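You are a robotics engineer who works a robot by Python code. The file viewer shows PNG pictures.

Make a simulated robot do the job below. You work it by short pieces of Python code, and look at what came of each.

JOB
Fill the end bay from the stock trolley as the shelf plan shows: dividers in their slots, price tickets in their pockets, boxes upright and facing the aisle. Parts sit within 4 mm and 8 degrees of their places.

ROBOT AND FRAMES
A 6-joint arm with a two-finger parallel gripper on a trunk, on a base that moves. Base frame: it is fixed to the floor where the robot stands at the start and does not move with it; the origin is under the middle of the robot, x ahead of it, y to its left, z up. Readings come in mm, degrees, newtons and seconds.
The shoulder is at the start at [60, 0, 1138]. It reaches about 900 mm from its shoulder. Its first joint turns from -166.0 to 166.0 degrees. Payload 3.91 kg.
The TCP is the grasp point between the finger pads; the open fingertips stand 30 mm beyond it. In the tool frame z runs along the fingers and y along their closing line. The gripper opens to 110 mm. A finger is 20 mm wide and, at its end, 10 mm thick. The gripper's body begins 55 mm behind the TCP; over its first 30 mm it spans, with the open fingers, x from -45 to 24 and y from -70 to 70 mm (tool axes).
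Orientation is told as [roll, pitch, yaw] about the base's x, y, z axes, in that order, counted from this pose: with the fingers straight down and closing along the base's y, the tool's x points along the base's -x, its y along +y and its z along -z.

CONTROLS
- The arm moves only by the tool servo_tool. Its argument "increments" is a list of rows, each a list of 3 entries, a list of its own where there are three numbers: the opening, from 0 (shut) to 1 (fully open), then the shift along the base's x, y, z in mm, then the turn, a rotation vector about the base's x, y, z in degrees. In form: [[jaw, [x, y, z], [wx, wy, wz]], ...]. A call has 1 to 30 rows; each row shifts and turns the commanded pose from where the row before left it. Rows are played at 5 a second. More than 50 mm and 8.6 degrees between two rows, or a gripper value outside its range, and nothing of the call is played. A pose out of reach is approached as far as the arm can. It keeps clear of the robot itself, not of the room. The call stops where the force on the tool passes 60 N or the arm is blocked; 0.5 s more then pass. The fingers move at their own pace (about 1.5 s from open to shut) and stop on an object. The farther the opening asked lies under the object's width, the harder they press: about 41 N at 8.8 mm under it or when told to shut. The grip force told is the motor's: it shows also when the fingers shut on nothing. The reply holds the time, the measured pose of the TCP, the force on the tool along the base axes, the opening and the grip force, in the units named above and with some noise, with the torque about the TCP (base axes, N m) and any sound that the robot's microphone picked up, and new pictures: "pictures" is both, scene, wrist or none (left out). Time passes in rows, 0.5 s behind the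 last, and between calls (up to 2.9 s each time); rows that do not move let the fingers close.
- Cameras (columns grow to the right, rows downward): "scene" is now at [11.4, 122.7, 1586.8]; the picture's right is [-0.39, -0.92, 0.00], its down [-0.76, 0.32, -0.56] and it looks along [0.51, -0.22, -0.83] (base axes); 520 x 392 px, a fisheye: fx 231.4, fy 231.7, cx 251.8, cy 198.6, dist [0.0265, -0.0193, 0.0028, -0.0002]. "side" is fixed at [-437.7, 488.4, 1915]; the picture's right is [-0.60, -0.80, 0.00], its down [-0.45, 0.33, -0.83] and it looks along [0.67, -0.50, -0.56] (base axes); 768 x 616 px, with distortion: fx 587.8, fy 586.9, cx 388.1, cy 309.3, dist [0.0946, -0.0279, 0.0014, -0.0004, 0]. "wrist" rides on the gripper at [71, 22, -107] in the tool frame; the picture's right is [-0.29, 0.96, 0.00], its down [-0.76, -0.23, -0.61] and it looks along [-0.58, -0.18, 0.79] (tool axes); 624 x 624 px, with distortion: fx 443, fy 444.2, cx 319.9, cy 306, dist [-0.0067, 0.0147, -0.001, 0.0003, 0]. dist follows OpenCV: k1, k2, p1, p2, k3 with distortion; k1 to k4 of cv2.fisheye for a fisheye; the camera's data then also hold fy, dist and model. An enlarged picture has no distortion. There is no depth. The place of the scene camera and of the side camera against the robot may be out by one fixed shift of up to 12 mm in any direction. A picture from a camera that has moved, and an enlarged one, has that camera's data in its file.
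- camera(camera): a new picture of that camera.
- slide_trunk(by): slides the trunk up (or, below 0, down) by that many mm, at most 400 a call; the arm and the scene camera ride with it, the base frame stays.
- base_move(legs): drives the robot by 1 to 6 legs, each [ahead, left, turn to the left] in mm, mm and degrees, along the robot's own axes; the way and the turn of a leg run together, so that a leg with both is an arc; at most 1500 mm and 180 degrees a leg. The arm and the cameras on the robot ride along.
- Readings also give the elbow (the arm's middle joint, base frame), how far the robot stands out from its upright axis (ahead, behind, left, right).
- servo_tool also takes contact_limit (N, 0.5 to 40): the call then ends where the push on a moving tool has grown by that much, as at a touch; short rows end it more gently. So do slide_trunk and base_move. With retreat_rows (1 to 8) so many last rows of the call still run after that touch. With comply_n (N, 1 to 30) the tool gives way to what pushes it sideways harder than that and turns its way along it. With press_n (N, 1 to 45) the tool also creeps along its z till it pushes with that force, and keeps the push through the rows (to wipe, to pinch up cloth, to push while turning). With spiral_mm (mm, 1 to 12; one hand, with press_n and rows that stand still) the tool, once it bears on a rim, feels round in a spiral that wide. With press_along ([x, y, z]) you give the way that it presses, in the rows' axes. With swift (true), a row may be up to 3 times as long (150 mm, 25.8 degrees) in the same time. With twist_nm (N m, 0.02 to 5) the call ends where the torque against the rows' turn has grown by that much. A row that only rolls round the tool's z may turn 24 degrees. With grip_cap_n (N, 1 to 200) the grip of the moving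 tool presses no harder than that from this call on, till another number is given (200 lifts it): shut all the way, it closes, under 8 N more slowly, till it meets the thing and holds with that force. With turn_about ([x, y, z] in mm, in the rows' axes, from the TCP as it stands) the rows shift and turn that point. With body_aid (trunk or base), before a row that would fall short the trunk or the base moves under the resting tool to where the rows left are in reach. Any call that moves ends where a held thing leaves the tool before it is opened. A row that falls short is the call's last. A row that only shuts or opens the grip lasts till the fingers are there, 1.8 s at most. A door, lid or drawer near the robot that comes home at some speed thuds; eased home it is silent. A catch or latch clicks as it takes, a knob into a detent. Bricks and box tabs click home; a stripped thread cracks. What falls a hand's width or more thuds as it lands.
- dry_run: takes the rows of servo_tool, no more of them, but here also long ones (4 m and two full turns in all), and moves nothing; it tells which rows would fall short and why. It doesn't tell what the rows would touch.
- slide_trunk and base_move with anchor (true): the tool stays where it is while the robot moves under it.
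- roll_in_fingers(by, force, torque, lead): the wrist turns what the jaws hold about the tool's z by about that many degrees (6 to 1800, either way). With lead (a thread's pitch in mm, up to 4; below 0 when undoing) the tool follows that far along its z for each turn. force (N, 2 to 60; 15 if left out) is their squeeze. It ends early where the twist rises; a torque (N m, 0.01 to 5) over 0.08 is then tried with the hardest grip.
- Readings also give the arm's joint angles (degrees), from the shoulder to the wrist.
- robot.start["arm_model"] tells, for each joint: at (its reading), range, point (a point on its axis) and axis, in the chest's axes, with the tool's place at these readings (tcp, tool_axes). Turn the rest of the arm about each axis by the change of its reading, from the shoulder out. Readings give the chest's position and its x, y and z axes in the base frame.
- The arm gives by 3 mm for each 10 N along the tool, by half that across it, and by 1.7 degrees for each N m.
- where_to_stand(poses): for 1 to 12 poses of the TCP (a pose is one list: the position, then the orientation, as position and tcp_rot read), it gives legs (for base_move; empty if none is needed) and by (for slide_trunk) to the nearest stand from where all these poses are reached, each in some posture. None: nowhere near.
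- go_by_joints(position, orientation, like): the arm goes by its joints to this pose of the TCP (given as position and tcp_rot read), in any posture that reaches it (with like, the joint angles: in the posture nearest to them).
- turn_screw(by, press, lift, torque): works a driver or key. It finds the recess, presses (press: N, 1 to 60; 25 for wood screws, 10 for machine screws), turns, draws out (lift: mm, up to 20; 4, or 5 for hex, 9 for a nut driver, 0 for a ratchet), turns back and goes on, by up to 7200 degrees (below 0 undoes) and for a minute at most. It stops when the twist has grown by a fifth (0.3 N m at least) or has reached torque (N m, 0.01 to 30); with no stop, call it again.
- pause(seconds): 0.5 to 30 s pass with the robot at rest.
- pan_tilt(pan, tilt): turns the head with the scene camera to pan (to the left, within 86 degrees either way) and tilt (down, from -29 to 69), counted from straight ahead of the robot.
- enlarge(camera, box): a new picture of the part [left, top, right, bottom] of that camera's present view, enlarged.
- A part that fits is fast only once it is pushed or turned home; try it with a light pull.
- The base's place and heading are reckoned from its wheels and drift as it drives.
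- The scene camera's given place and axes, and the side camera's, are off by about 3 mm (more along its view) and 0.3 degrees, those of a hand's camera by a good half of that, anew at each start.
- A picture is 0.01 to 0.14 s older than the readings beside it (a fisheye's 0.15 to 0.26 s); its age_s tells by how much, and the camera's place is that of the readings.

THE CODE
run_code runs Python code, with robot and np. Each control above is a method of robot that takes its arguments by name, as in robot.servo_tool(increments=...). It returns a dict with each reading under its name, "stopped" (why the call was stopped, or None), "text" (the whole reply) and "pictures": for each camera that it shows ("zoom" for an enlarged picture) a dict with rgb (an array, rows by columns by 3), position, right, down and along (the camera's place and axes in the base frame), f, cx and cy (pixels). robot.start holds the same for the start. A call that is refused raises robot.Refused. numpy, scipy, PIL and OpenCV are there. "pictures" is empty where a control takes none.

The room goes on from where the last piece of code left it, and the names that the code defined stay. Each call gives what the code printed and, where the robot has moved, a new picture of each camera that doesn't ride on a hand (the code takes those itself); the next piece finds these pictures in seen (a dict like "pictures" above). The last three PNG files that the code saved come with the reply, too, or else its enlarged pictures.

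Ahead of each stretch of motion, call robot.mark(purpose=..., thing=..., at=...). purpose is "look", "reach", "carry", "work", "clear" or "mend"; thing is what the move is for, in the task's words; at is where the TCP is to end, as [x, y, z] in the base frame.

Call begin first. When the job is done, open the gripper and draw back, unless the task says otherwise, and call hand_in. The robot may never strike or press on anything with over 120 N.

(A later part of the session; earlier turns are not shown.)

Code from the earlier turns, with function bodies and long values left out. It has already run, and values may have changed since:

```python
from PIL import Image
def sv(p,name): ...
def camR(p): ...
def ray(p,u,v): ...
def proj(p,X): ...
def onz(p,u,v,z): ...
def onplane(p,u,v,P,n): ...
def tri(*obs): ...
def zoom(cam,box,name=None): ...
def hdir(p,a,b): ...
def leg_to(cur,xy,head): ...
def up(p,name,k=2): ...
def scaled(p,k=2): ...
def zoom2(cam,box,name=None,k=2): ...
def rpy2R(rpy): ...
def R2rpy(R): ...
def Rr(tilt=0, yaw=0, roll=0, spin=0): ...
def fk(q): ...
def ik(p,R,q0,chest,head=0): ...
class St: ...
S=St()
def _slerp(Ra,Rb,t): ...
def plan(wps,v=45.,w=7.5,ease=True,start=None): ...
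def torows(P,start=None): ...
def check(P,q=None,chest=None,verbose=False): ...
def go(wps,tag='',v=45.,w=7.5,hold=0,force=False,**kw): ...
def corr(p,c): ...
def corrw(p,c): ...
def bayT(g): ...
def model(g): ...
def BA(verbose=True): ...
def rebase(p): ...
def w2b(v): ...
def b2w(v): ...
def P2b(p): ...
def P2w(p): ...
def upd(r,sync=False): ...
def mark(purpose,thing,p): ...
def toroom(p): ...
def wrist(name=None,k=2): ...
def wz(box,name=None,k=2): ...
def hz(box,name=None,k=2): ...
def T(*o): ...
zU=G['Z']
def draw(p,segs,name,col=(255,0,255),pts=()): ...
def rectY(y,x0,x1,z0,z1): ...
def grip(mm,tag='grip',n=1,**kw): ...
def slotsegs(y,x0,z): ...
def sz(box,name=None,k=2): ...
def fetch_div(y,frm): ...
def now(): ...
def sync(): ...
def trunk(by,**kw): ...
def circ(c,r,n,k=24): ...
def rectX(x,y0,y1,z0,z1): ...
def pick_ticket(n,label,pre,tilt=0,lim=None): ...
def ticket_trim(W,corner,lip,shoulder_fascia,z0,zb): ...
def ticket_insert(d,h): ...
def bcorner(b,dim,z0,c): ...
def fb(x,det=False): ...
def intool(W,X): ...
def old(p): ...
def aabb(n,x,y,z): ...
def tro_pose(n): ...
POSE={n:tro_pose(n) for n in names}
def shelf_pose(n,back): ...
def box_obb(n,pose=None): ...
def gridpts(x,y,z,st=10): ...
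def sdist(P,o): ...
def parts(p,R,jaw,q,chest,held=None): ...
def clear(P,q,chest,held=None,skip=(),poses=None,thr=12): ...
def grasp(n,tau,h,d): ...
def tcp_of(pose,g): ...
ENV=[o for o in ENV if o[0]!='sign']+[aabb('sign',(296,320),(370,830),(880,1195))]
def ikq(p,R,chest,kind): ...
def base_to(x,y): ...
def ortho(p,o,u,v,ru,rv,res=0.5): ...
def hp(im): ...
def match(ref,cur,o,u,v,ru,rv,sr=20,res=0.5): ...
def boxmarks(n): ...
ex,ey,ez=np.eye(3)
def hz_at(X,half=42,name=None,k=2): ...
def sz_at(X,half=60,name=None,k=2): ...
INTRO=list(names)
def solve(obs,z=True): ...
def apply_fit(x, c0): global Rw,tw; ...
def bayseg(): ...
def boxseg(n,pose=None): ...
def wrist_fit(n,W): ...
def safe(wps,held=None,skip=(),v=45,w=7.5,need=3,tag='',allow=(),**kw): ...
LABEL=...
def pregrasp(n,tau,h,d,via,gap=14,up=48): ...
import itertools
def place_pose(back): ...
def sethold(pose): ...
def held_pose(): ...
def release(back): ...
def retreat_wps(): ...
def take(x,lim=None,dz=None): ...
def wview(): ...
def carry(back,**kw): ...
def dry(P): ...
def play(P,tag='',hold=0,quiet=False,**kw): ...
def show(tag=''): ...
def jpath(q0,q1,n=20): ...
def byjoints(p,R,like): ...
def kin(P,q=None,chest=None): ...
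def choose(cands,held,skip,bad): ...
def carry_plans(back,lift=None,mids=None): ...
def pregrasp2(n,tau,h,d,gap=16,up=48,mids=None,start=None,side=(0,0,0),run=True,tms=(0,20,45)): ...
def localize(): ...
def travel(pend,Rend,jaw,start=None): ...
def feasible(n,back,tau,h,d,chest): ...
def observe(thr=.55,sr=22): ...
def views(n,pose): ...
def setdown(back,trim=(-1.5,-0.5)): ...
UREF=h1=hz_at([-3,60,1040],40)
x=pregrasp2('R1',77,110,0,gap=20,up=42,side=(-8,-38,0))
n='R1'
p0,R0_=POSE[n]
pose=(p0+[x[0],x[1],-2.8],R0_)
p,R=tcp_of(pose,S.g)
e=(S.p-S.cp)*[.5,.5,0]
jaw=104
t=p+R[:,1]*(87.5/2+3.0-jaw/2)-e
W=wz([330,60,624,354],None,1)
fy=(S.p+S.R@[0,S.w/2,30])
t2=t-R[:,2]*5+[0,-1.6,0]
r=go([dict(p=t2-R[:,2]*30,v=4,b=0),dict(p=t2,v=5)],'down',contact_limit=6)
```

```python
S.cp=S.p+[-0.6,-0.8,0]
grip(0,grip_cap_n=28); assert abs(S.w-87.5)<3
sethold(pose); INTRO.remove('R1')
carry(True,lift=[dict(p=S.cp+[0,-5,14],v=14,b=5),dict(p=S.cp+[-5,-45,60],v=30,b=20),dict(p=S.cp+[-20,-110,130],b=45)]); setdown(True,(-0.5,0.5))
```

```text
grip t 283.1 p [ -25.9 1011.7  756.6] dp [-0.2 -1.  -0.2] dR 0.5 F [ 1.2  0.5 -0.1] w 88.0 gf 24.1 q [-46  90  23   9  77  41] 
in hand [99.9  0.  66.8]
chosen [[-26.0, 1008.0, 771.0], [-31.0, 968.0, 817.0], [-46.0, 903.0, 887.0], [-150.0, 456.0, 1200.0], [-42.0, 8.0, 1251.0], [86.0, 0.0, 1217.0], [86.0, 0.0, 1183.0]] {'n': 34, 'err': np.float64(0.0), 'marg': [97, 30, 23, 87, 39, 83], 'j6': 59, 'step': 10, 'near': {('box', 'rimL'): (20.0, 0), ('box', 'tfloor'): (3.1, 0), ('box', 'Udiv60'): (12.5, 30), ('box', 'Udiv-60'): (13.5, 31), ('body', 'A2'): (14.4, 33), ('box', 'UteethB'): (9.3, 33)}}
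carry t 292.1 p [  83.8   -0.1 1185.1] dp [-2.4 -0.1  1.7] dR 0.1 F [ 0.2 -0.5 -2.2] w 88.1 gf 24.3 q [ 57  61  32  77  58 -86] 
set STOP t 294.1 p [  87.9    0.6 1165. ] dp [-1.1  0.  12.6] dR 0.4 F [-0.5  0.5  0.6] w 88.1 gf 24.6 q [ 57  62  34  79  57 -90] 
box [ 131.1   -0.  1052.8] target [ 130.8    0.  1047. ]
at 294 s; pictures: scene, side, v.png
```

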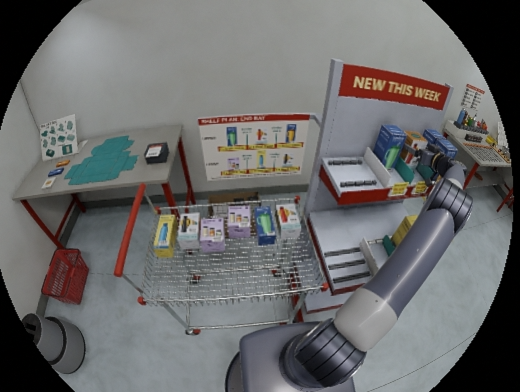

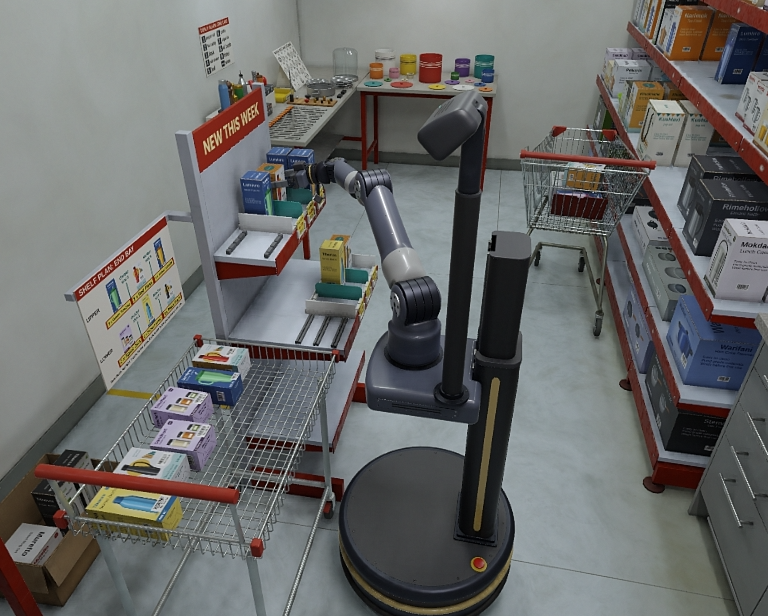

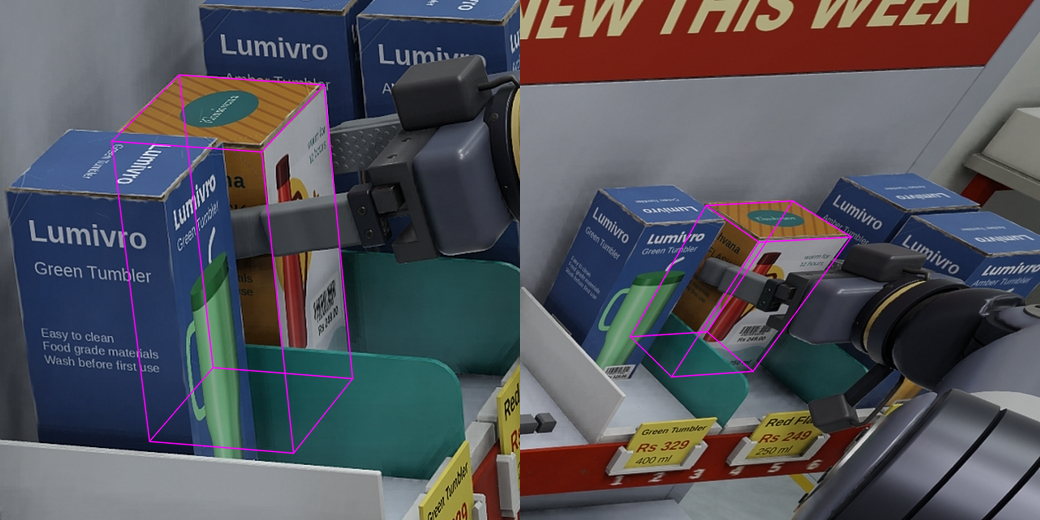

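```python
ENV=[o for o in ENV if o[0]!='back']+[aabb('back',(196,250),(-230,378),(0,1520))]
release(True)
x=pregrasp2('R2',106,90,1,gap=15,side=(-15,15,0))
assert x is not None and np.abs(x[:2]).max()<5
take(x,lim=6)
carry(False,lift=[dict(p=S.cp+[-3,3,30],v=18,b=8),dict(p=S.cp+[-70,35,115],b=50)],mids=[[dict(p=[xm,ym,zm],R=Rr(tm),b=110)] for xm,ym,zm,tm in itertools.product((-60,-130,-190),(330,420,480),(1000,1100,1200),(20,40,60))]); setdown(False,(-1,0.5))
```

```text
open t 294.7 p [  87.8    0.5 1164.8] dp [-0.1 -0.1 -0.2] dR 0.2 F [-0.1  0.4 -0.4] w 100.1 gf 0.1 q [ 57  62  34  79  57 -90] 
Traceback (most recent call last):
  File "code89", line 3, in <module>
    x=pregrasp2('R2',106,90,1,gap=15,side=(-15,15,0))
  File "code77", line 43, in pregrasp2
    wps=choose([start+m+end for m in mids],None,[],lambda k,d,i,N:(3<i<N-2 and d<14) or d<2)
  File "code77", line 21, in choose
    raise Exception('no plan %d %s'%(len(out),lastc))
Exception: no plan 36 {'n': 24, 'err': np.float64(0.0), 'marg': [96, 48, 34, 83, 49, 63], 'j6': 17, 'step': 18, 'near': {('fing', 'R1'): (6.0, 0), ('body', 'A2'): (15.1, 0), ('fing', 'Ufascia'): (14.1, 17), ('fing', 'bracket'): (-4.5, 17), ('body', 'Ushelf'): (-0.8, 17), ('body', 'Ufascia'): (-1.8, 17), ('body', 'bracket'): (-3.8, 17), ('fing', 'rimR'): (15.3, 23), ('fing', 'R2'): (14.6, 23), ('fing', 'G2'): (15.9, 23)}}
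at 295 s; pictures: scene, side
```

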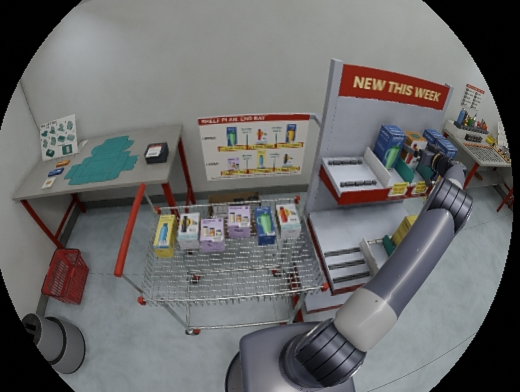

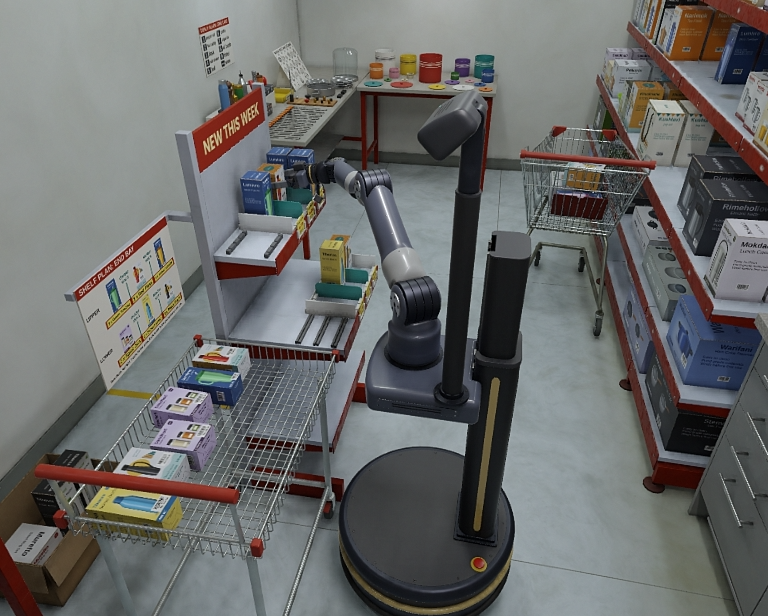

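```python
mids=[[dict(p=[xm,ym,zm],R=Rr(tm),b=110)] for xm,ym,zm,tm in itertools.product((-20,-70,-120),(440,490),(1080,1160),(10,25))]
x=pregrasp2('R2',106,90,1,gap=15,side=(-15,15,0),mids=mids)
assert x is not None and np.abs(x[:2]).max()<5
take(x,lim=6)
carry(False,lift=[dict(p=S.cp+[-3,3,30],v=18,b=8),dict(p=S.cp+[-70,35,115],b=50)],mids=[[dict(p=[xm,ym,zm],R=Rr(tm),b=110)] for xm,ym,zm,tm in itertools.product((-60,-130,-190),(330,420,480),(1000,1100,1200),(20,40,60))]); setdown(False,(-1,0.5))
```

```text
chosen [[46.0, 1.0, 1175.0], [-47.0, 11.0, 1210.0], [-20, 440, 1160], [147.0, 481.0, 847.0], [170.0, 472.0, 799.0]] {'n': 24, 'err': np.float64(0.0), 'marg': [97, 48, 34, 83, 50, 75], 'j6': 34, 'step': 12, 'near': {('fing', 'R1'): (6.0, 0), ('body', 'A2'): (15.1, 0), ('fing', 'rimR'): (15.3, 23), ('fing', 'R2'): (14.6, 23), ('fing', 'G2'): (15.9, 23)}}
pre t 300.7 p [172.1 473.  798.1] dp [ 2.4  1.3 -0.5] dR 0.5 F [ 0.2 -0.1  0.4] w 101.2 gf 0.1 q [ 6 70 60  3 35 -9] 
wrist fit [1.28, -2.24, -4.1, 0.04] 15 rms 0.11
down t 303.8 p [189.  463.9 746.9] dp [-1.5  1.2 -1.3] dR 0.5 F [-0.4 -0.1  0.2] w 101.2 gf 0.0 q [  7  78  51   3  35 -10] 
grip t 304.8 p [189.3 463.9 747.3] dp [-1.2  1.2 -0.9] dR 0.3 F [ 0.8 -0.4  3.1] w 87.9 gf 24.8 q [  7  78  52   3  34 -10] 
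in hand [94.5  0.   7.6]
chosen [[187.0, 466.0, 778.0], [120.0, 498.0, 863.0], [-60, 420, 1200], [-49.0, 8.0, 1228.0], [18.0, 0.0, 1194.0], [18.0, 0.0, 1162.0]] {'n': 27, 'err': np.float64(0.0), 'marg': [96, 41, 38, 48, 38, 50], 'j6': 17, 'step': 13, 'near': {('body', 'back'): (15.5, 0), ('box', 'rimR'): (19.9, 0), ('box', 'tfloor'): (6.2, 0), ('box', 'G2'): (17.3, 3), ('box', 'Udiv180'): (17.5, 18), ('box', 'Udiv60'): (12.5, 23), ('box', 'Udiv-60'): (13.5, 24), ('box', 'R1'): (9.1, 26), ('box', 'Uticket'): (15.9, 26), ('box', 'UteethF'): (13.1, 26)}}
carry t 310.7 p [  18.5   -1.6 1161.8] dp [ 0.7 -1.6  0. ] dR 0.4 F [-0.2 -1.5 -0.9] w 87.9 gf 24.8 q [  63   64   50  116   73 -121] 
set STOP t 312.7 p [  17.7    0.6 1139.9] dp [-1.7 -0.7 11.1] dR 0.2 F [-0.4  0.1 -0.5] w 87.9 gf 24.3 q [  62   66   51  117   74 -124] 
box [  51.3    0.5 1051.2] target [  54.2    0.  1047. ]
at 313 s; pictures: scene, side, v.png
```

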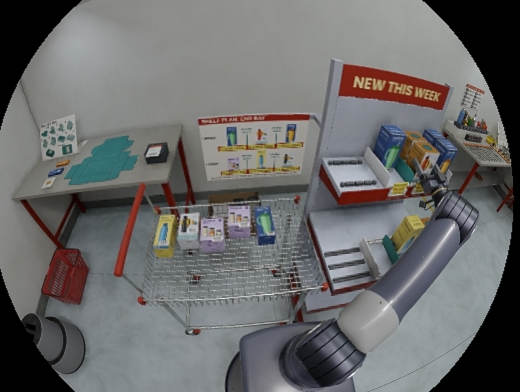

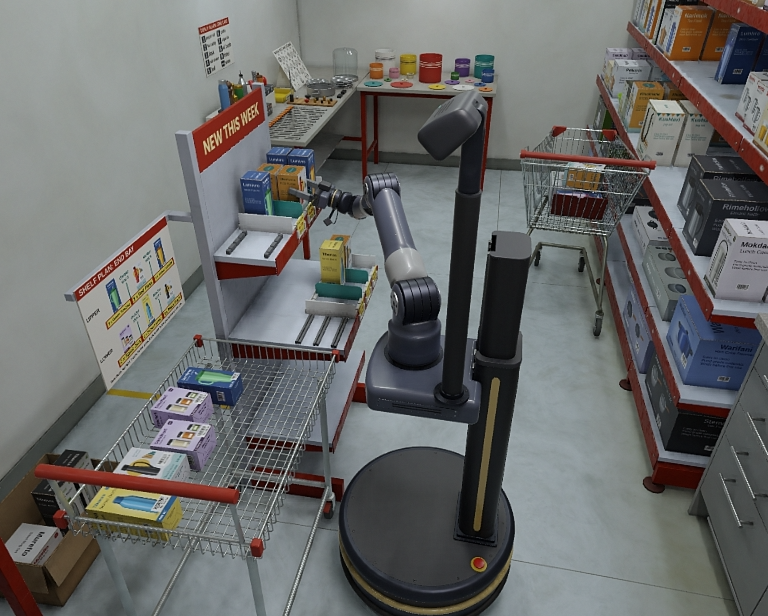

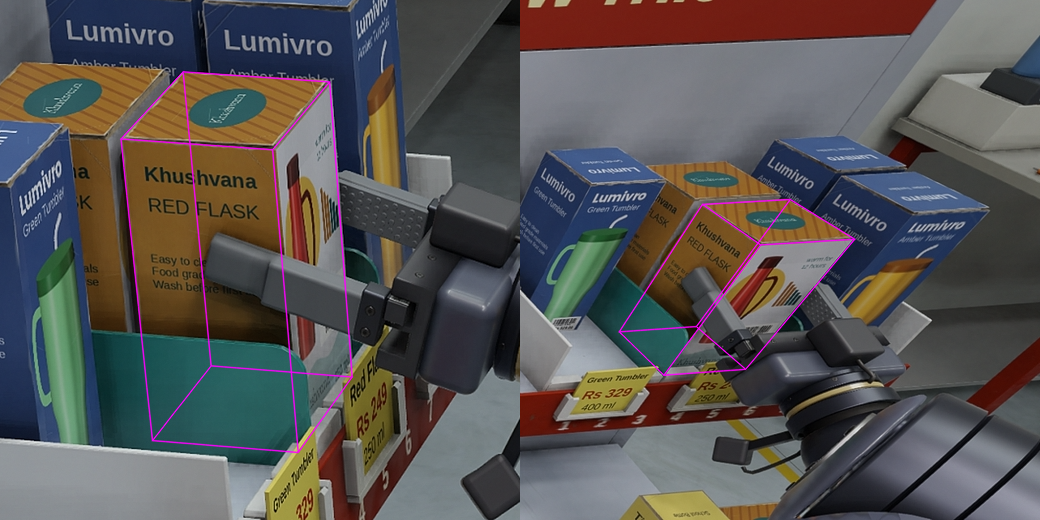

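```python
release(False)
mids=[[dict(p=[xm,ym,zm],R=Rr(tm),b=110)] for xm,ym,zm,tm in itertools.product((-20,-70,-120),(330,420,500),(1100,1180),(10,25,45))]
x=pregrasp2('G2',98,92,2,gap=18,mids=mids)
assert x is not None and np.abs(x[:2]).max()<5
x[1]-=1.0
take(x,lim=6)
carry(False,lift=[dict(p=S.cp+[-3,0,30],v=18,b=8),dict(p=S.cp+[-60,-10,115],b=50)],mids=[[dict(p=[xm,ym,zm],R=Rr(tm),b=110)] for xm,ym,zm,tm in itertools.product((-30,-90,-150),(380,460),(1100,1200),(15,35,55))]); setdown(False,(-1.5,0.5))
```

```text
open t 313.9 p [  20.1    0.6 1139.4] dp [ 2.4  0.  -0.5] dR 0.2 F [-0.1  0.2 -0.5] w 100.0 gf 0.0 q [  62   65   51  117   74 -124] 
chosen [[-24.0, 1.0, 1150.0], [-77.0, 11.0, 1165.0], [-70, 420, 1100], [156.0, 575.0, 849.0], [162.0, 575.0, 800.0]] {'n': 26, 'err': np.float64(0.0), 'marg': [94, 47, 51, 47, 34, 46], 'j6': 44, 'step': 15, 'near': {('fing', 'R2'): (5.9, 0), ('fing', 'G2'): (18.7, 25), ('fing', 'P1'): (18.9, 25)}}
pre t 320.4 p [161.4 574.  799.3] dp [-1.1 -0.8 -0.7] dR 0.4 F [ 0.2  0.6 -0.5] w 89.3 gf 0.0 q [-4 71 56  0 46  3] 
wrist fit [2.88, -0.82, -5.37, 0.09] 15 rms 0.16
down t 323.2 p [173.6 572.1 746.3] dp [ 1.3 -1.5  0.1] dR 0.6 F [-0.1 -0.1  0. ] w 89.3 gf 0.0 q [-4 79 49  0 44  3] 
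grip t 324.5 p [174.1 573.6 746.8] dp [1.8 0.1 0.6] dR 0.5 F [ 1.1 -1.2  0. ] w 73.5 gf 25.4 q [-4 79 49 -1 44  3] 
in hand [97.5  0.  21.2]
chosen [[169.0, 574.0, 776.0], [112.0, 564.0, 861.0], [-150, 380, 1200], [-15.0, 128.0, 1233.0], [17.0, 120.0, 1199.0], [17.0, 120.0, 1167.0]] {'n': 25, 'err': np.float64(0.0), 'marg': [104, 41, 34, 48, 45, 40], 'j6': 22, 'step': 13, 'near': {('box', 'tfloor'): (3.0, 0), ('box', 'Udiv180'): (17.5, 18), ('box', 'G1'): (9.1, 24), ('box', 'Uticket'): (16.0, 24), ('box', 'UteethF'): (13.1, 24)}}
carry t 330.4 p [  18.7  121.  1166.7] dp [2.1 1.  0.1] dR 0.5 F [-0.2  0.1 -1.2] w 73.4 gf 25.1 q [  57   46   79  116   69 -132] 
set STOP t 332.4 p [  18.2  120.3 1148. ] dp [ 1.   0.4 14.4] dR 0.5 F [ 1.   0.4 -1. ] w 73.4 gf 25.0 q [  57   48   79  117   70 -134] 
box [  52.2  120.9 1054.2] target [  54.2  120.  1047. ]
at 332 s; pictures: scene, side, v.png
```

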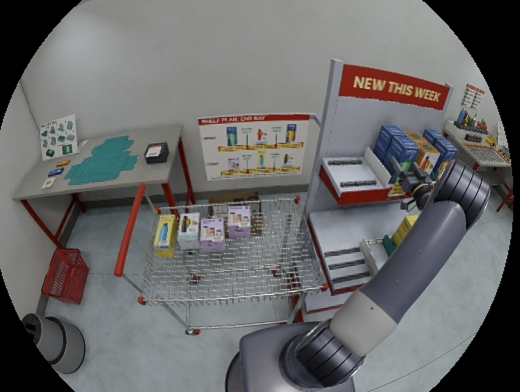

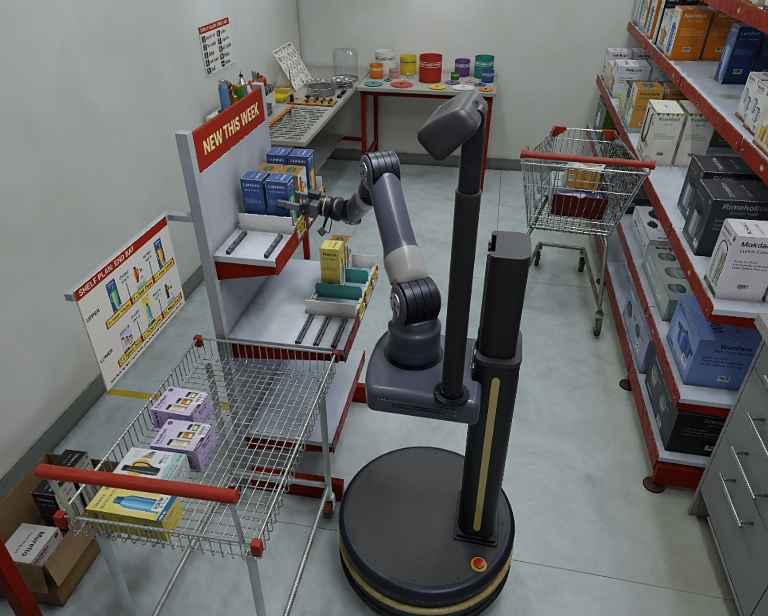

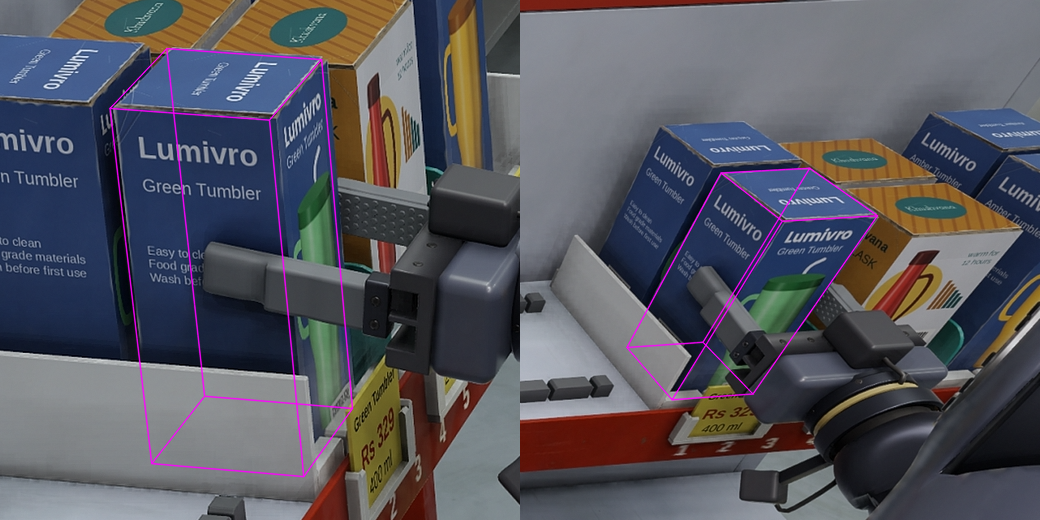

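```python
for zc in (980,900):
    for xc,y0,n,back,tau,h in ((-505,640,'S2',0,102,95),(-505,660,'S2',0,102,95),(-505,650,'K2',0,108,124),(-505,490,'K2',0,108,124),(-490,750,'P2',1,77,108),(-490,750,'P1',0,104,92)):
        print(zc,y0,n,feasible(n,back,tau,h,1,np.array([xc,y0,zc])))
```

```text
980 640 S2 (19, [-35, 80, 27, -8, 64, 39], 24, [84, 86, 32, 103, 91, -119], [53.0, 13.0])
980 660 S2 (24, [-34, 77, 32, -8, 61, 38], 14, [85, 91, 22, 103, 90, -113], [52.0, 12.0])
980 650 K2 (27, [-24, 76, 35, -9, 52, 28], -99, [84, 104, -10, 107, 75, -95], None)
980 490 K2 (-99, [-35, 98, -10, -10, 74, 36], 20, [84, 80, 44, 108, 95, -125], None)
980 750 P2 (26, [-5, 76, 34, 1, 83, 5], 30, [79, 75, 38, 82, 75, -110], [44.0, 10.0])
980 750 P1 (39, [6, 69, 51, 1, 47, -3], 22, [85, 86, 36, 104, 93, -122], [42.0, 11.0])
900 640 S2 (18, [-35, 73, 26, -8, 71, 38], 25, [84, 77, 37, 103, 90, -115], [53.0, 13.0])
900 660 S2 (23, [-34, 70, 31, -7, 68, 37], 20, [85, 81, 28, 103, 89, -110], [52.0, 11.0])
900 650 K2 (27, [-24, 69, 35, -8, 59, 27], -99, [84, 98, -10, 107, 74, -90], None)
900 490 K2 (-99, [-35, 91, -10, -10, 80, 35], 22, [84, 71, 48, 109, 93, -120], None)
900 750 P2 (25, [-5, 70, 33, 1, 90, 5], 29, [79, 68, 37, 80, 76, -103], [43.0, 9.0])
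900 750 P1 (42, [6, 61, 50, 1, 54, -3], 23, [85, 76, 41, 105, 92, -117], [40.0, 9.0])
at 332 s; pictures: none, as the robot has not moved
```

```python
release(False)
mark('reach',LABEL['S'],[142,1023,748])
c=[retreat_wps()+[dict(p=[xm,ym,zm],R=Rr(tm),b=110),dict(p=[70,850,1010],R=Rr(10),jaw=88)] for xm,ym,zm,tm in itertools.product((-60,-130),(350,450),(1100,1180),(20,45))]
play(plan(choose(c,None,[],lambda k,d,i,N:(3<i and d<14) or d<2)),'travel')
trunk(-100)
base_to(-505,650)
def baymarks(sr=20):
    obs=[]; cur=hz_at([-3,60,1040],42)
    for y in (120,0,-120):
        o=np.array([-2.5,y,zU-5.]); m=match(UREF,cur,o,ey,ez,42,26,sr)
        if m and m[1]>.6: obs.append(('ticket%d'%y,o,cur,proj(cur,m[0])[0],m[1]))
    return obs
def localize():
    ob=observe(); bm=baymarks(); x,c0=solve(ob+bm*3); apply_fit(x,c0); print(sorted(set(o[0] for o in ob+bm))); Image.new('RGB',(8,8)).save('a.png')
localize()
```

```text
open t 332.9 p [  18.7  118.7 1146.5] dp [ 0.5 -1.6 -1.5] dR 0.1 F [ 0.4 -0.4  0.4] w 85.2 gf 0.0 q [  57   48   79  117   70 -134] 
chosen [[-24.0, 120.0, 1158.0], [-77.0, 130.0, 1173.0], [-130, 350, 1180], [70, 850, 1010]] {'n': 26, 'err': np.float64(0.0), 'marg': [98, 68, 52, 48, 40, 38], 'j6': 53, 'step': 13, 'near': {('fing', 'G2'): (6.7, 1)}}
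travel t 339.4 p [  69.5  851.3 1007.5] dp [-0.5  1.3 -2.5] dR 0.4 F [ 0.3 -0.1  0.4] w 87.6 gf 0.1 q [-33  50  57  -6  65  34] 
trunk t 341.2 p [ 69.4 852.  909. ] dp [-0.6  2.  -2.2] dR 0.3 F [0.  0.  0.2] w 87.6 gf 0.0 q [-33  50  57  -6  65  34] 
leg [  3.9 102.5   0. ]
base t 342.6 p [ 73.8 952.2 909. ] dp [0. 0. 0.] dR 0.0 F [-0.   0.4  0.2] w 87.6 gf 0.0 q [-33  50  57  -6  65  34] 
fit [-0.24, 1.23, 0.08, -0.07] n 23 rms 0.34 []
chest [-504.4  645.4  981.3] head -0.93
['K2', 'S2', 'board', 'ticket-120', 'ticket0', 'ticket120']
at 343 s; pictures: scene, side, a.png
```

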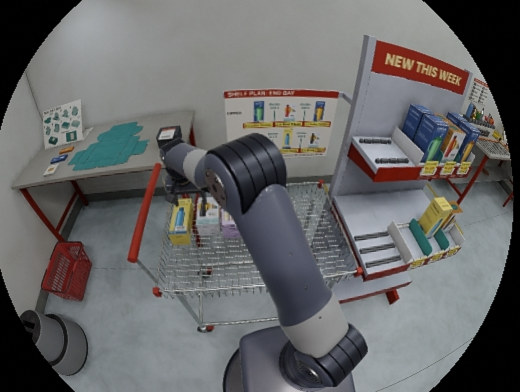

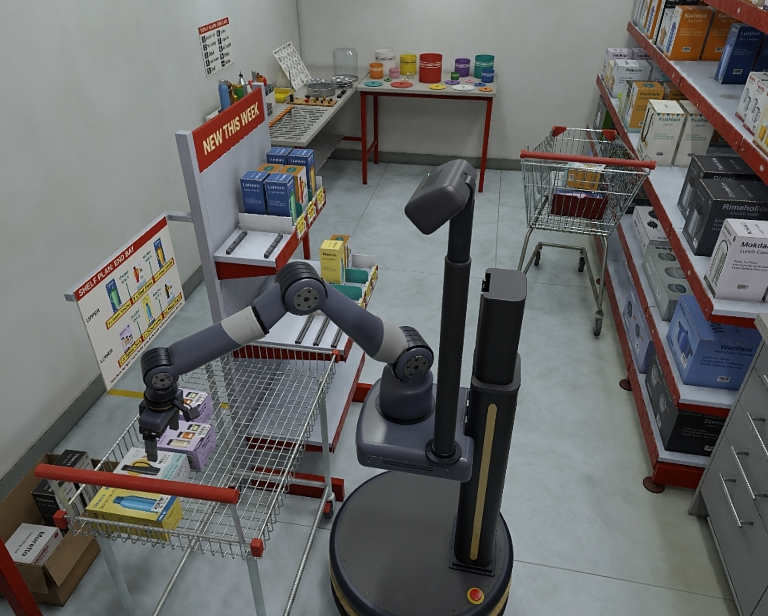

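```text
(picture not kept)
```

```python
x=pregrasp2('S2',102,95,-3,gap=12,up=43,side=(0,-34,0),start=[],mids=[[]])
W=wz([300,60,594,354],None,1)
draw(W,boxseg('S2',(POSE['S2'][0]+[x[0],x[1],x[2]],POSE['S2'][1]))+[([60,1080,747.5],[220,1080,747.5])],'a.png',pts=[S.p+S.R@[a,S.w/2+b,30] for a in (10,-10) for b in (0,10)])
```

```text
chosen [[124.0, 990.0, 843.0], [134.0, 1010.0, 795.0]] {'n': 5, 'err': np.float64(0.0), 'marg': [129, 46, 33, 156, 51, 133], 'j6': 63, 'step': 7, 'near': {('body', 'handle'): (5.9, 3), ('fing', 'rimL'): (15.0, 4), ('fing', 'K2'): (11.4, 4), ('fing', 'S2'): (10.7, 4)}}
pre t 344.2 p [ 133.1 1009.3  791.7] dp [-1.  -0.9 -2.9] dR 0.1 F [-0.1 -0.1  0.1] w 82.7 gf 0.0 q [-35  72  35  -8  63  39] 
wrist fit [5.12, -1.67, -4.5, -0.19] 15 rms 0.17
at 344 s; pictures: scene, side, a.png
```

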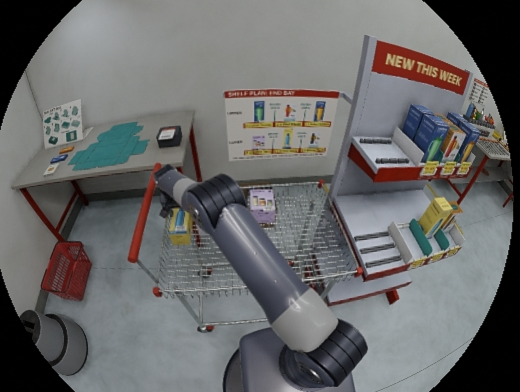

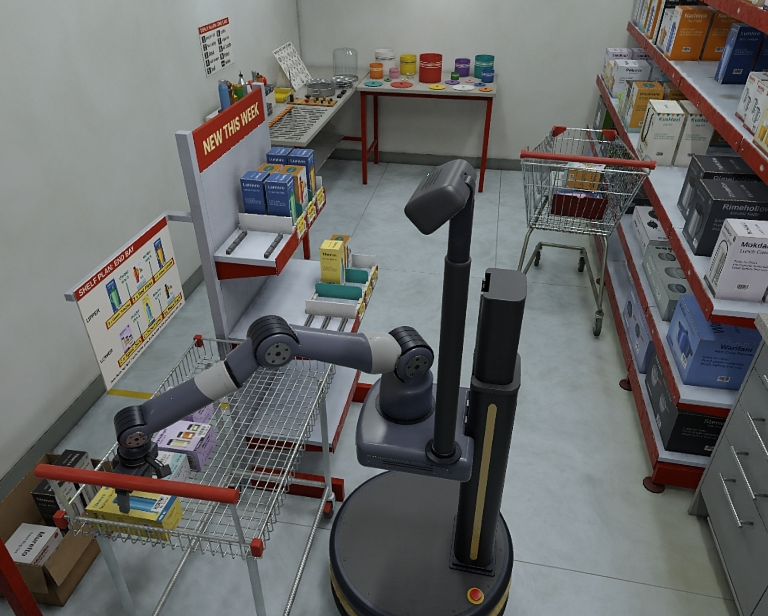

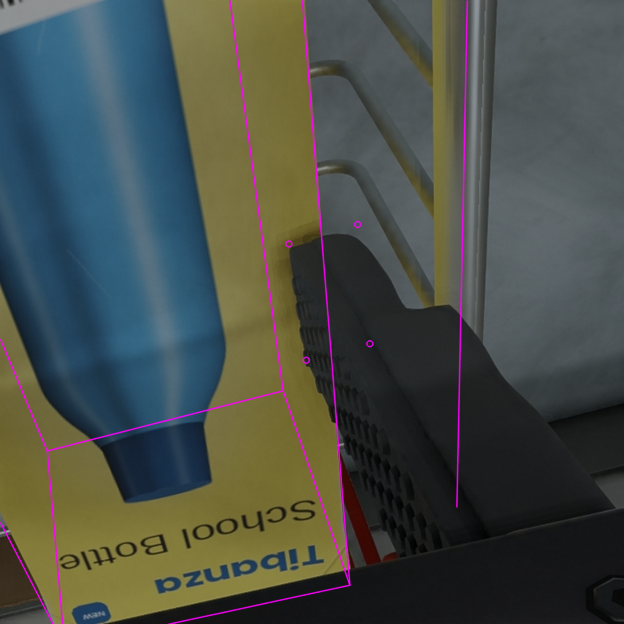

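```python
n='S2'; p0,R0_=POSE[n]; pose=(p0+[3.5,x[1],-3.6],R0_); p,R=tcp_of(pose,S.g)
e=(S.p-S.cp)*[.5,.5,.5]; t=p+R[:,1]*(70.8/2+3.6-S.w/2)-e; print(p,t)
r=go([dict(p=t-R[:,2]*37,R=R,v=5,b=2),dict(p=t,v=5)],'down',contact_limit=6)
assert np.linalg.norm(S.p-t)<5
grip(0,grip_cap_n=26); assert abs(S.w-70.5)<3
sethold(pose); INTRO.remove('S2')
carry(False,lift=[dict(p=S.cp+[-2,-4,14],v=14,b=5),dict(p=S.cp+[-25,-20,40],v=20,b=10),dict(p=S.cp+[-45,-24,86],v=25,b=12),dict(p=S.cp+[-110,-110,140],b=45)]); setdown(False,(0,0.5))
```

```text
[ 145.9 1021.9  751.8] [ 146.3 1020.   753.3]
down t 346.7 p [ 147.3 1019.3  751.7] dp [ 1.  -0.7 -1.6] dR 0.1 F [1. 0. 0.] w 82.7 gf 0.0 q [-35  79  28  -8  64  39] 
grip t 347.7 p [ 147.2 1019.4  751.6] dp [ 0.9 -0.6 -1.7] dR 0.2 F [0.7 0.6 0.1] w 70.3 gf 23.2 q [-35  79  28  -8  63  39] 
in hand [102.2   0.   17. ]
chosen [[144.0, 1016.0, 767.0], [121.0, 1000.0, 793.0], [101.0, 996.0, 839.0], [36.0, 910.0, 893.0], [-150.0, 255.0, 1020.0], [-220.0, 8.0, 925.0], [-188.0, 0.0, 891.0], [-188.0, 0.0, 859.0]] {'n': 36, 'err': np.float64(0.0), 'marg': [78, 26, 25, 61, 23, 50], 'j6': 39, 'step': 11, 'near': {('box', 'rimL'): (19.0, 0), ('box', 'tfloor'): (4.8, 0), ('box', 'K2'): (4.6, 4), ('body', 'handle'): (12.5, 3), ('box', 'bracket'): (15.2, 20), ('box', 'S1'): (9.1, 33), ('box', 'Lticket'): (16.0, 35), ('box', 'LteethF'): (13.1, 35)}}
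carry t 356.4 p [-185.8    0.6  859.6] dp [1.8 0.6 0.2] dR 0.4 F [ 0.7  0.1 -1.8] w 69.8 gf 22.1 q [  84   91   27  103   92 -119] 
set STOP t 358.4 p [-185.     1.3  836.1] dp [0.5 1.1 9.7] dR 0.5 F [0.3 0.3 0. ] w 69.8 gf 21.9 q [  84   95   24  103   92 -119] 
box [-146.7    1.2  739.9] target [-146.8    0.   737. ]
at 358 s; pictures: scene, side, v.png
```

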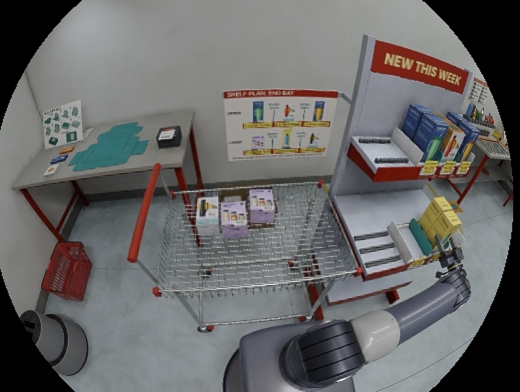

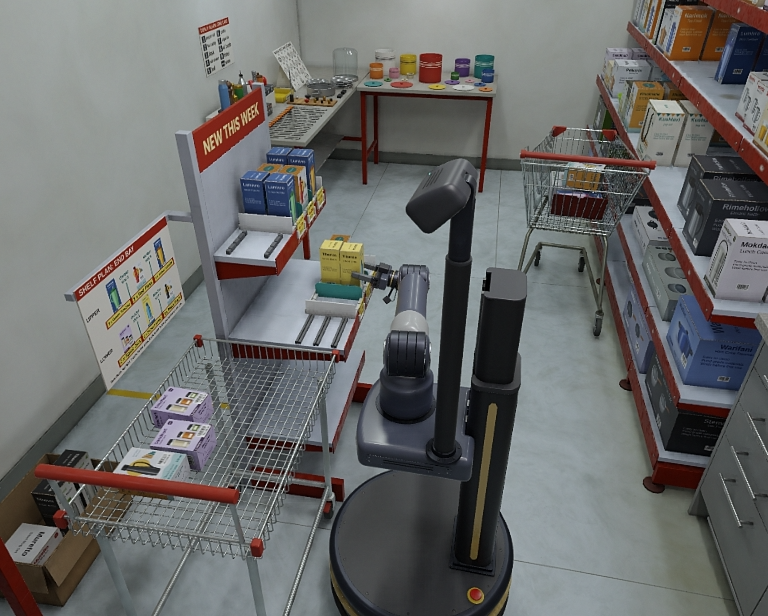

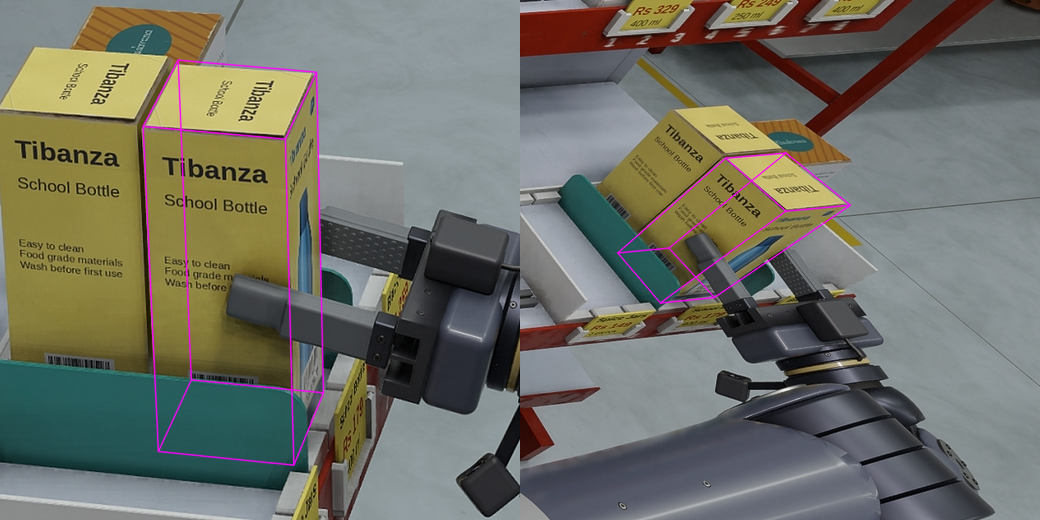

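```python
release(False)
x=pregrasp2('K2',106,123,2,gap=16,side=(0,6,0))
wview()
assert x is not None and np.abs(x[:2]).max()<6
x[1]+=3.0
take(x,lim=6)
mark('carry',LABEL['K'],shelf_pose('K2',False)[0]+[-33,0,123])
lift=[dict(p=S.cp+[-2,3,30],v=18,b=8),dict(p=S.cp+[-30,0,125],b=45)]
c=[lift+[dict(p=[xm,650,zm],R=Rr(tm),b=110),dict(p=[-150,400,980],R=Rr(te))] for xm,zm,tm,te in itertools.product((-20,-80),(930,980),(15,25),(35,50))]
play(plan(choose(c,S.held,['K2'],lambda k,d,i,N:(4<i and d<20-1e-6) or d<2)),'carry')
```

```text
open t 359.1 p [-184.6   -0.3  835.9] dp [ 0.4 -1.6 -0.2] dR 0.1 F [-0.2  0.2 -1. ] w 81.6 gf 0.1 q [  84   95   24  103   92 -119] 
chosen [[-227.0, 1.0, 846.0], [-280.0, 11.0, 861.0], [-110.0, 229.0, 1020.0], [182.0, 917.0, 847.0], [196.0, 914.0, 799.0]] {'n': 30, 'err': np.float64(0.0), 'marg': [73, 24, 23, 61, 18, 44], 'j6': 26, 'step': 13, 'near': {('fing', 'S2'): (3.8, 0), ('fing', 'bracket'): (14.6, 14), ('fing', 'P2'): (14.9, 29), ('fing', 'K2'): (15.5, 29)}}
pre t 366.6 p [196.5 913.9 797.8] dp [ 0.4 -0.1 -0.7] dR 0.6 F [ 0.  -0.6  0.6] w 102.7 gf 0.0 q [-26  71  37  -8  58  28] 
wrist fit [2.28, -1.22, -1.59, 0.07] 10 rms 0.09
down t 369.4 p [211.7 912.4 748.2] dp [-0.4 -1.1 -1. ] dR 0.7 F [-0.4  0.1  0.2] w 102.7 gf 0.0 q [-25  78  31  -8  57  28] 
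grip t 370.4 p [212.  912.8 747.8] dp [-0.1 -0.6 -1.4] dR 0.3 F [1.  1.3 0.4] w 88.1 gf 21.6 q [-25  78  31  -8  56  28] 
in hand [126.9   0.   -3. ]
chosen [[210.0, 916.0, 779.0], [182.0, 913.0, 874.0], [-20, 650, 930], [-150, 400, 980]] {'n': 19, 'err': np.float64(0.0), 'marg': [111, 41, 29, 123, 54, 92], 'j6': 36, 'step': 15, 'near': {('box', 'tfloor'): (8.5, 0), ('box', 'P2'): (15.7, 0)}}
carry t 375.4 p [-151.1  397.8  979.5] dp [-1.1 -2.2 -0.5] dR 0.4 F [-0.6 -0.  -1.8] w 88.2 gf 21.8 q [ 53   9 111  40  45 -80]
at 375 s; pictures: scene, side, c.png
```

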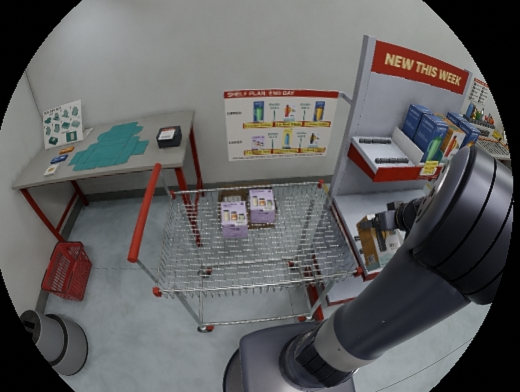

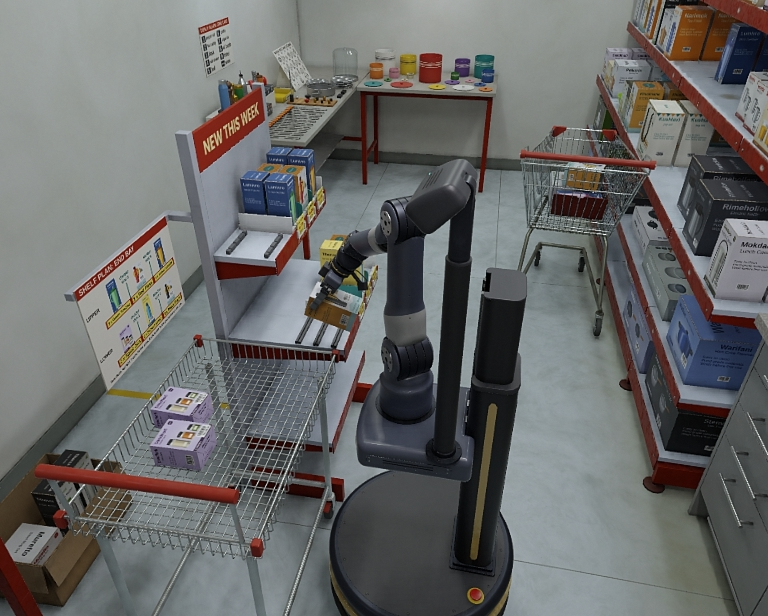

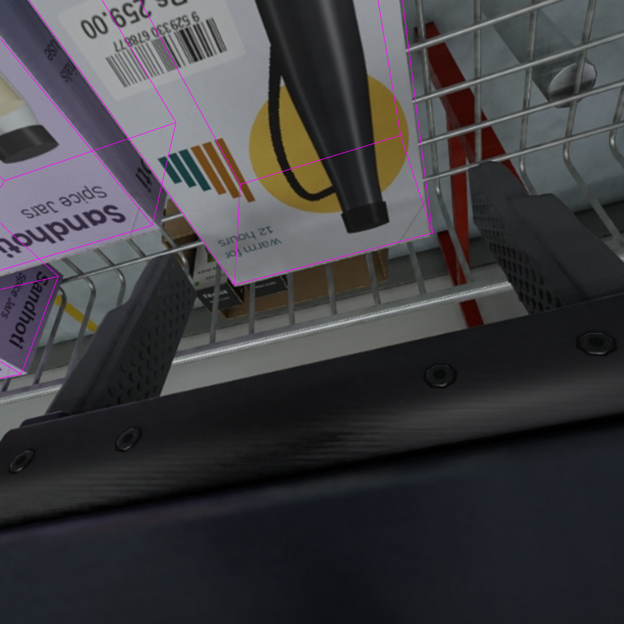

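```python
c=clear([(S.p+[0,-160,0],S.R,S.jaw)],S.q,S.chest+[0,-160,0],S.held,['K2'],thr=30)[0]; print(c); assert not c['near']
base_to(-508,492); localize()
carry(False,lift=[],mids=[[dict(p=[xm,ym,zm],R=Rr(tm),b=80)] for xm,ym,zm,tm in itertools.product((-230,-280),(20,100),(980,1020),(75,90))]); setdown(False,(0,0.5))
```

```text
{'n': 1, 'err': np.float64(0.0), 'marg': [111, 93, 41, 123, 70, 93], 'j6': 45, 'step': 0, 'near': {}}
leg [  -0.1 -151.6    0. ]
base t 377.0 p [-154.   244.8  979.5] dp [0. 0. 0.] dR 0.0 F [ 0.1  0.1 -1.8] w 88.2 gf 22.3 q [ 53   9 111  41  45 -80] 
fit [-0.25, -1.76, -0.09, -0.41] n 22 rms 0.24 []
chest [-508.7  493.7  980.9] head -0.97
['P1', 'P2', 'board', 'ticket0', 'ticket120']
chosen [[-280, 20, 1020], [-249.0, -112.0, 952.0], [-182.0, -120.0, 918.0], [-182.0, -120.0, 886.0]] {'n': 15, 'err': np.float64(0.0), 'marg': [72, 34, 39, 57, 18, 46], 'j6': 47, 'step': 14, 'near': {('box', 'S2'): (18.4, 9), ('box', 'Ldiv-60'): (12.5, 11), ('box', 'Ldiv-180'): (13.5, 12), ('box', 'K1'): (9.1, 12), ('box', 'Lticket'): (15.9, 14), ('box', 'LteethF'): (13.1, 14)}}
carry t 380.4 p [-183.1 -121.7  885.3] dp [-1.3 -1.7 -0.5] dR 0.4 F [ 0.5 -0.5 -2.4] w 88.2 gf 22.1 q [  83   84   41  106   94 -125] 
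set STOP t 382.5 p [-178.8 -120.4  862.4] dp [-0.5 -1.7  9.6] dR 0.2 F [-0.1  0.4  0.5] w 88.2 gf 21.5 q [  82   87   39  107   94 -126] 
box [-146.7 -120.   739.6] target [-146.8 -120.   737. ]
at 382 s; pictures: scene, side, v.png
```

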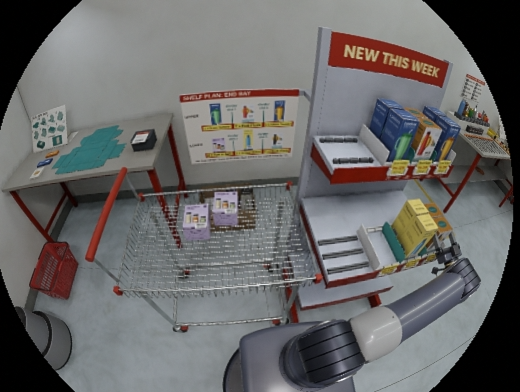

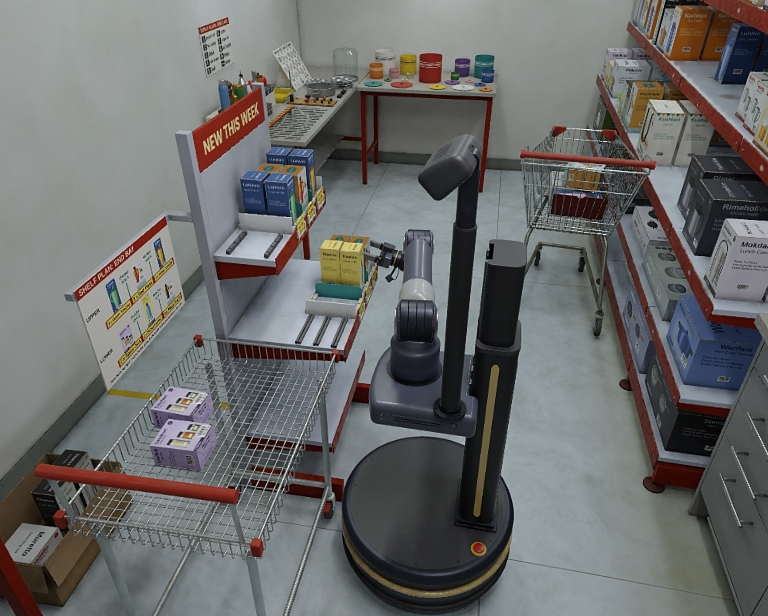

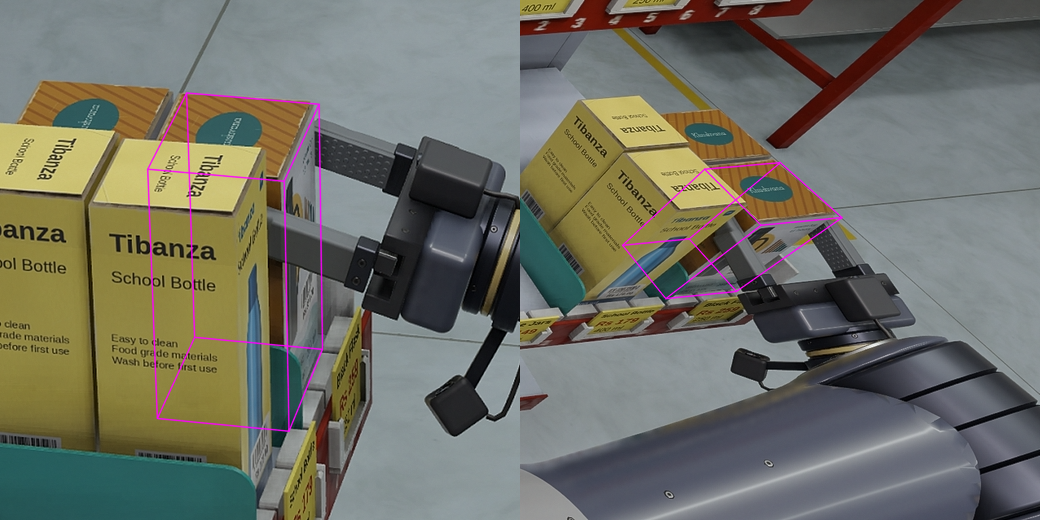

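```python
release(False)
mark('reach',LABEL['P'],[173,806,748])
c=[retreat_wps()+[dict(p=[xm,ym,zm],R=Rr(tm),b=90),dict(p=[-70,470,950],R=Rr(0),b=80),dict(p=[150,551,890],R=Rr(-10),jaw=110)] for xm,ym,zm,tm in itertools.product((-200,-260),(20,100,180),(1000,1050),(20,45,60))]
play(plan(choose(c,None,[],lambda k,d,i,N:(3<i and d<19) or d<2)),'travel')
base_to(-497,748); localize()
x=pregrasp2('P2',77,106,2,gap=13,start=[],mids=[[]]); wview()
```

```text
open t 383.9 p [-176.6 -116.8  864.6] dp [2.2 3.6 2.2] dR 0.0 F [-0.6  0.9  0.3] w 100.2 gf 0.1 q [  82   87   40  107   94 -127] 
chosen [[-221.0, -120.0, 872.0], [-274.0, -110.0, 887.0], [-200, 20, 1050], [-70, 470, 950], [150, 551, 890]] {'n': 26, 'err': np.float64(0.0), 'marg': [74, 31, 34, 58, 16, 44], 'j6': 48, 'step': 14, 'near': {('fing', 'K2'): (6.2, 0)}}
travel t 390.2 p [154.2 552.4 890.8] dp [4.2 1.4 0.8] dR 0.4 F [ 0.1 -0.4  0.1] w 109.7 gf 0.2 q [-6 63 35  1 92  5] 
leg [  5.  253.5   0. ]
base t 392.3 p [161.8 802.9 892.1] dp [0. 0. 0.] dR 0.0 F [-0.7 -0.1  0.2] w 109.7 gf 0.0 q [-6 63 35  1 92  5] 
fit [-1.87, 2.3, 0.08, 0.29] n 20 rms 0.28 []
chest [-496.9  743.5  980.8] head -1.11
['P2', 'board', 'ticket-120', 'ticket0', 'ticket120']
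chosen [[194.0, 806.0, 848.0], [183.0, 806.0, 799.0]] {'n': 4, 'err': np.float64(0.0), 'marg': [157, 42, 19, 163, 18, 167], 'j6': 91, 'step': 8, 'near': {('wrist', 'sign'): (14.5, 1), ('fing', 'P1'): (16.5, 3), ('fing', 'P2'): (16.5, 3)}}
pre t 393.5 p [181.6 806.4 796.5] dp [-1.1  0.4 -2.7] dR 0.3 F [-0.2  0.9  0. ] w 109.7 gf 0.1 q [-7 76 27  1 90  5] 
wrist fit [2.31, -1.79, -4.03, 0.06] 9 rms 0.13
at 393 s; pictures: scene, side, a.png, c.png
```

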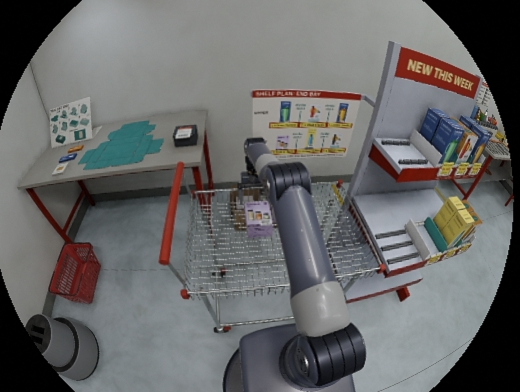

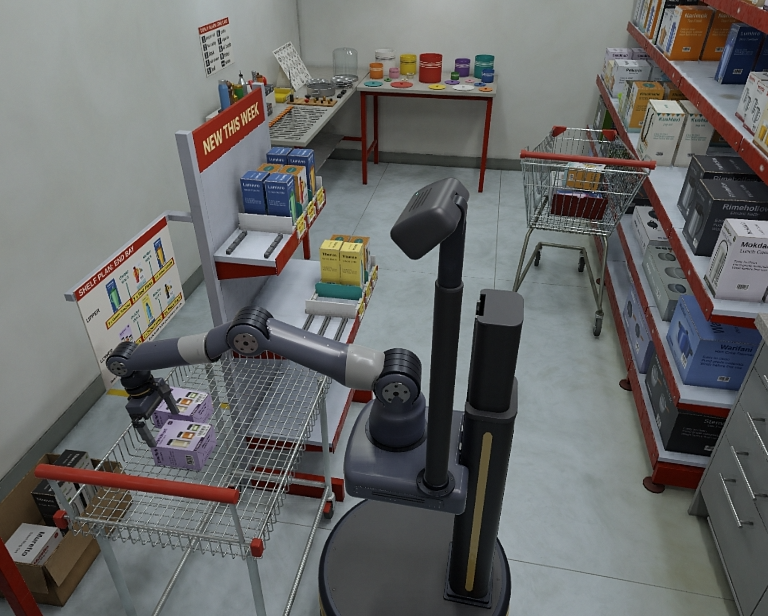

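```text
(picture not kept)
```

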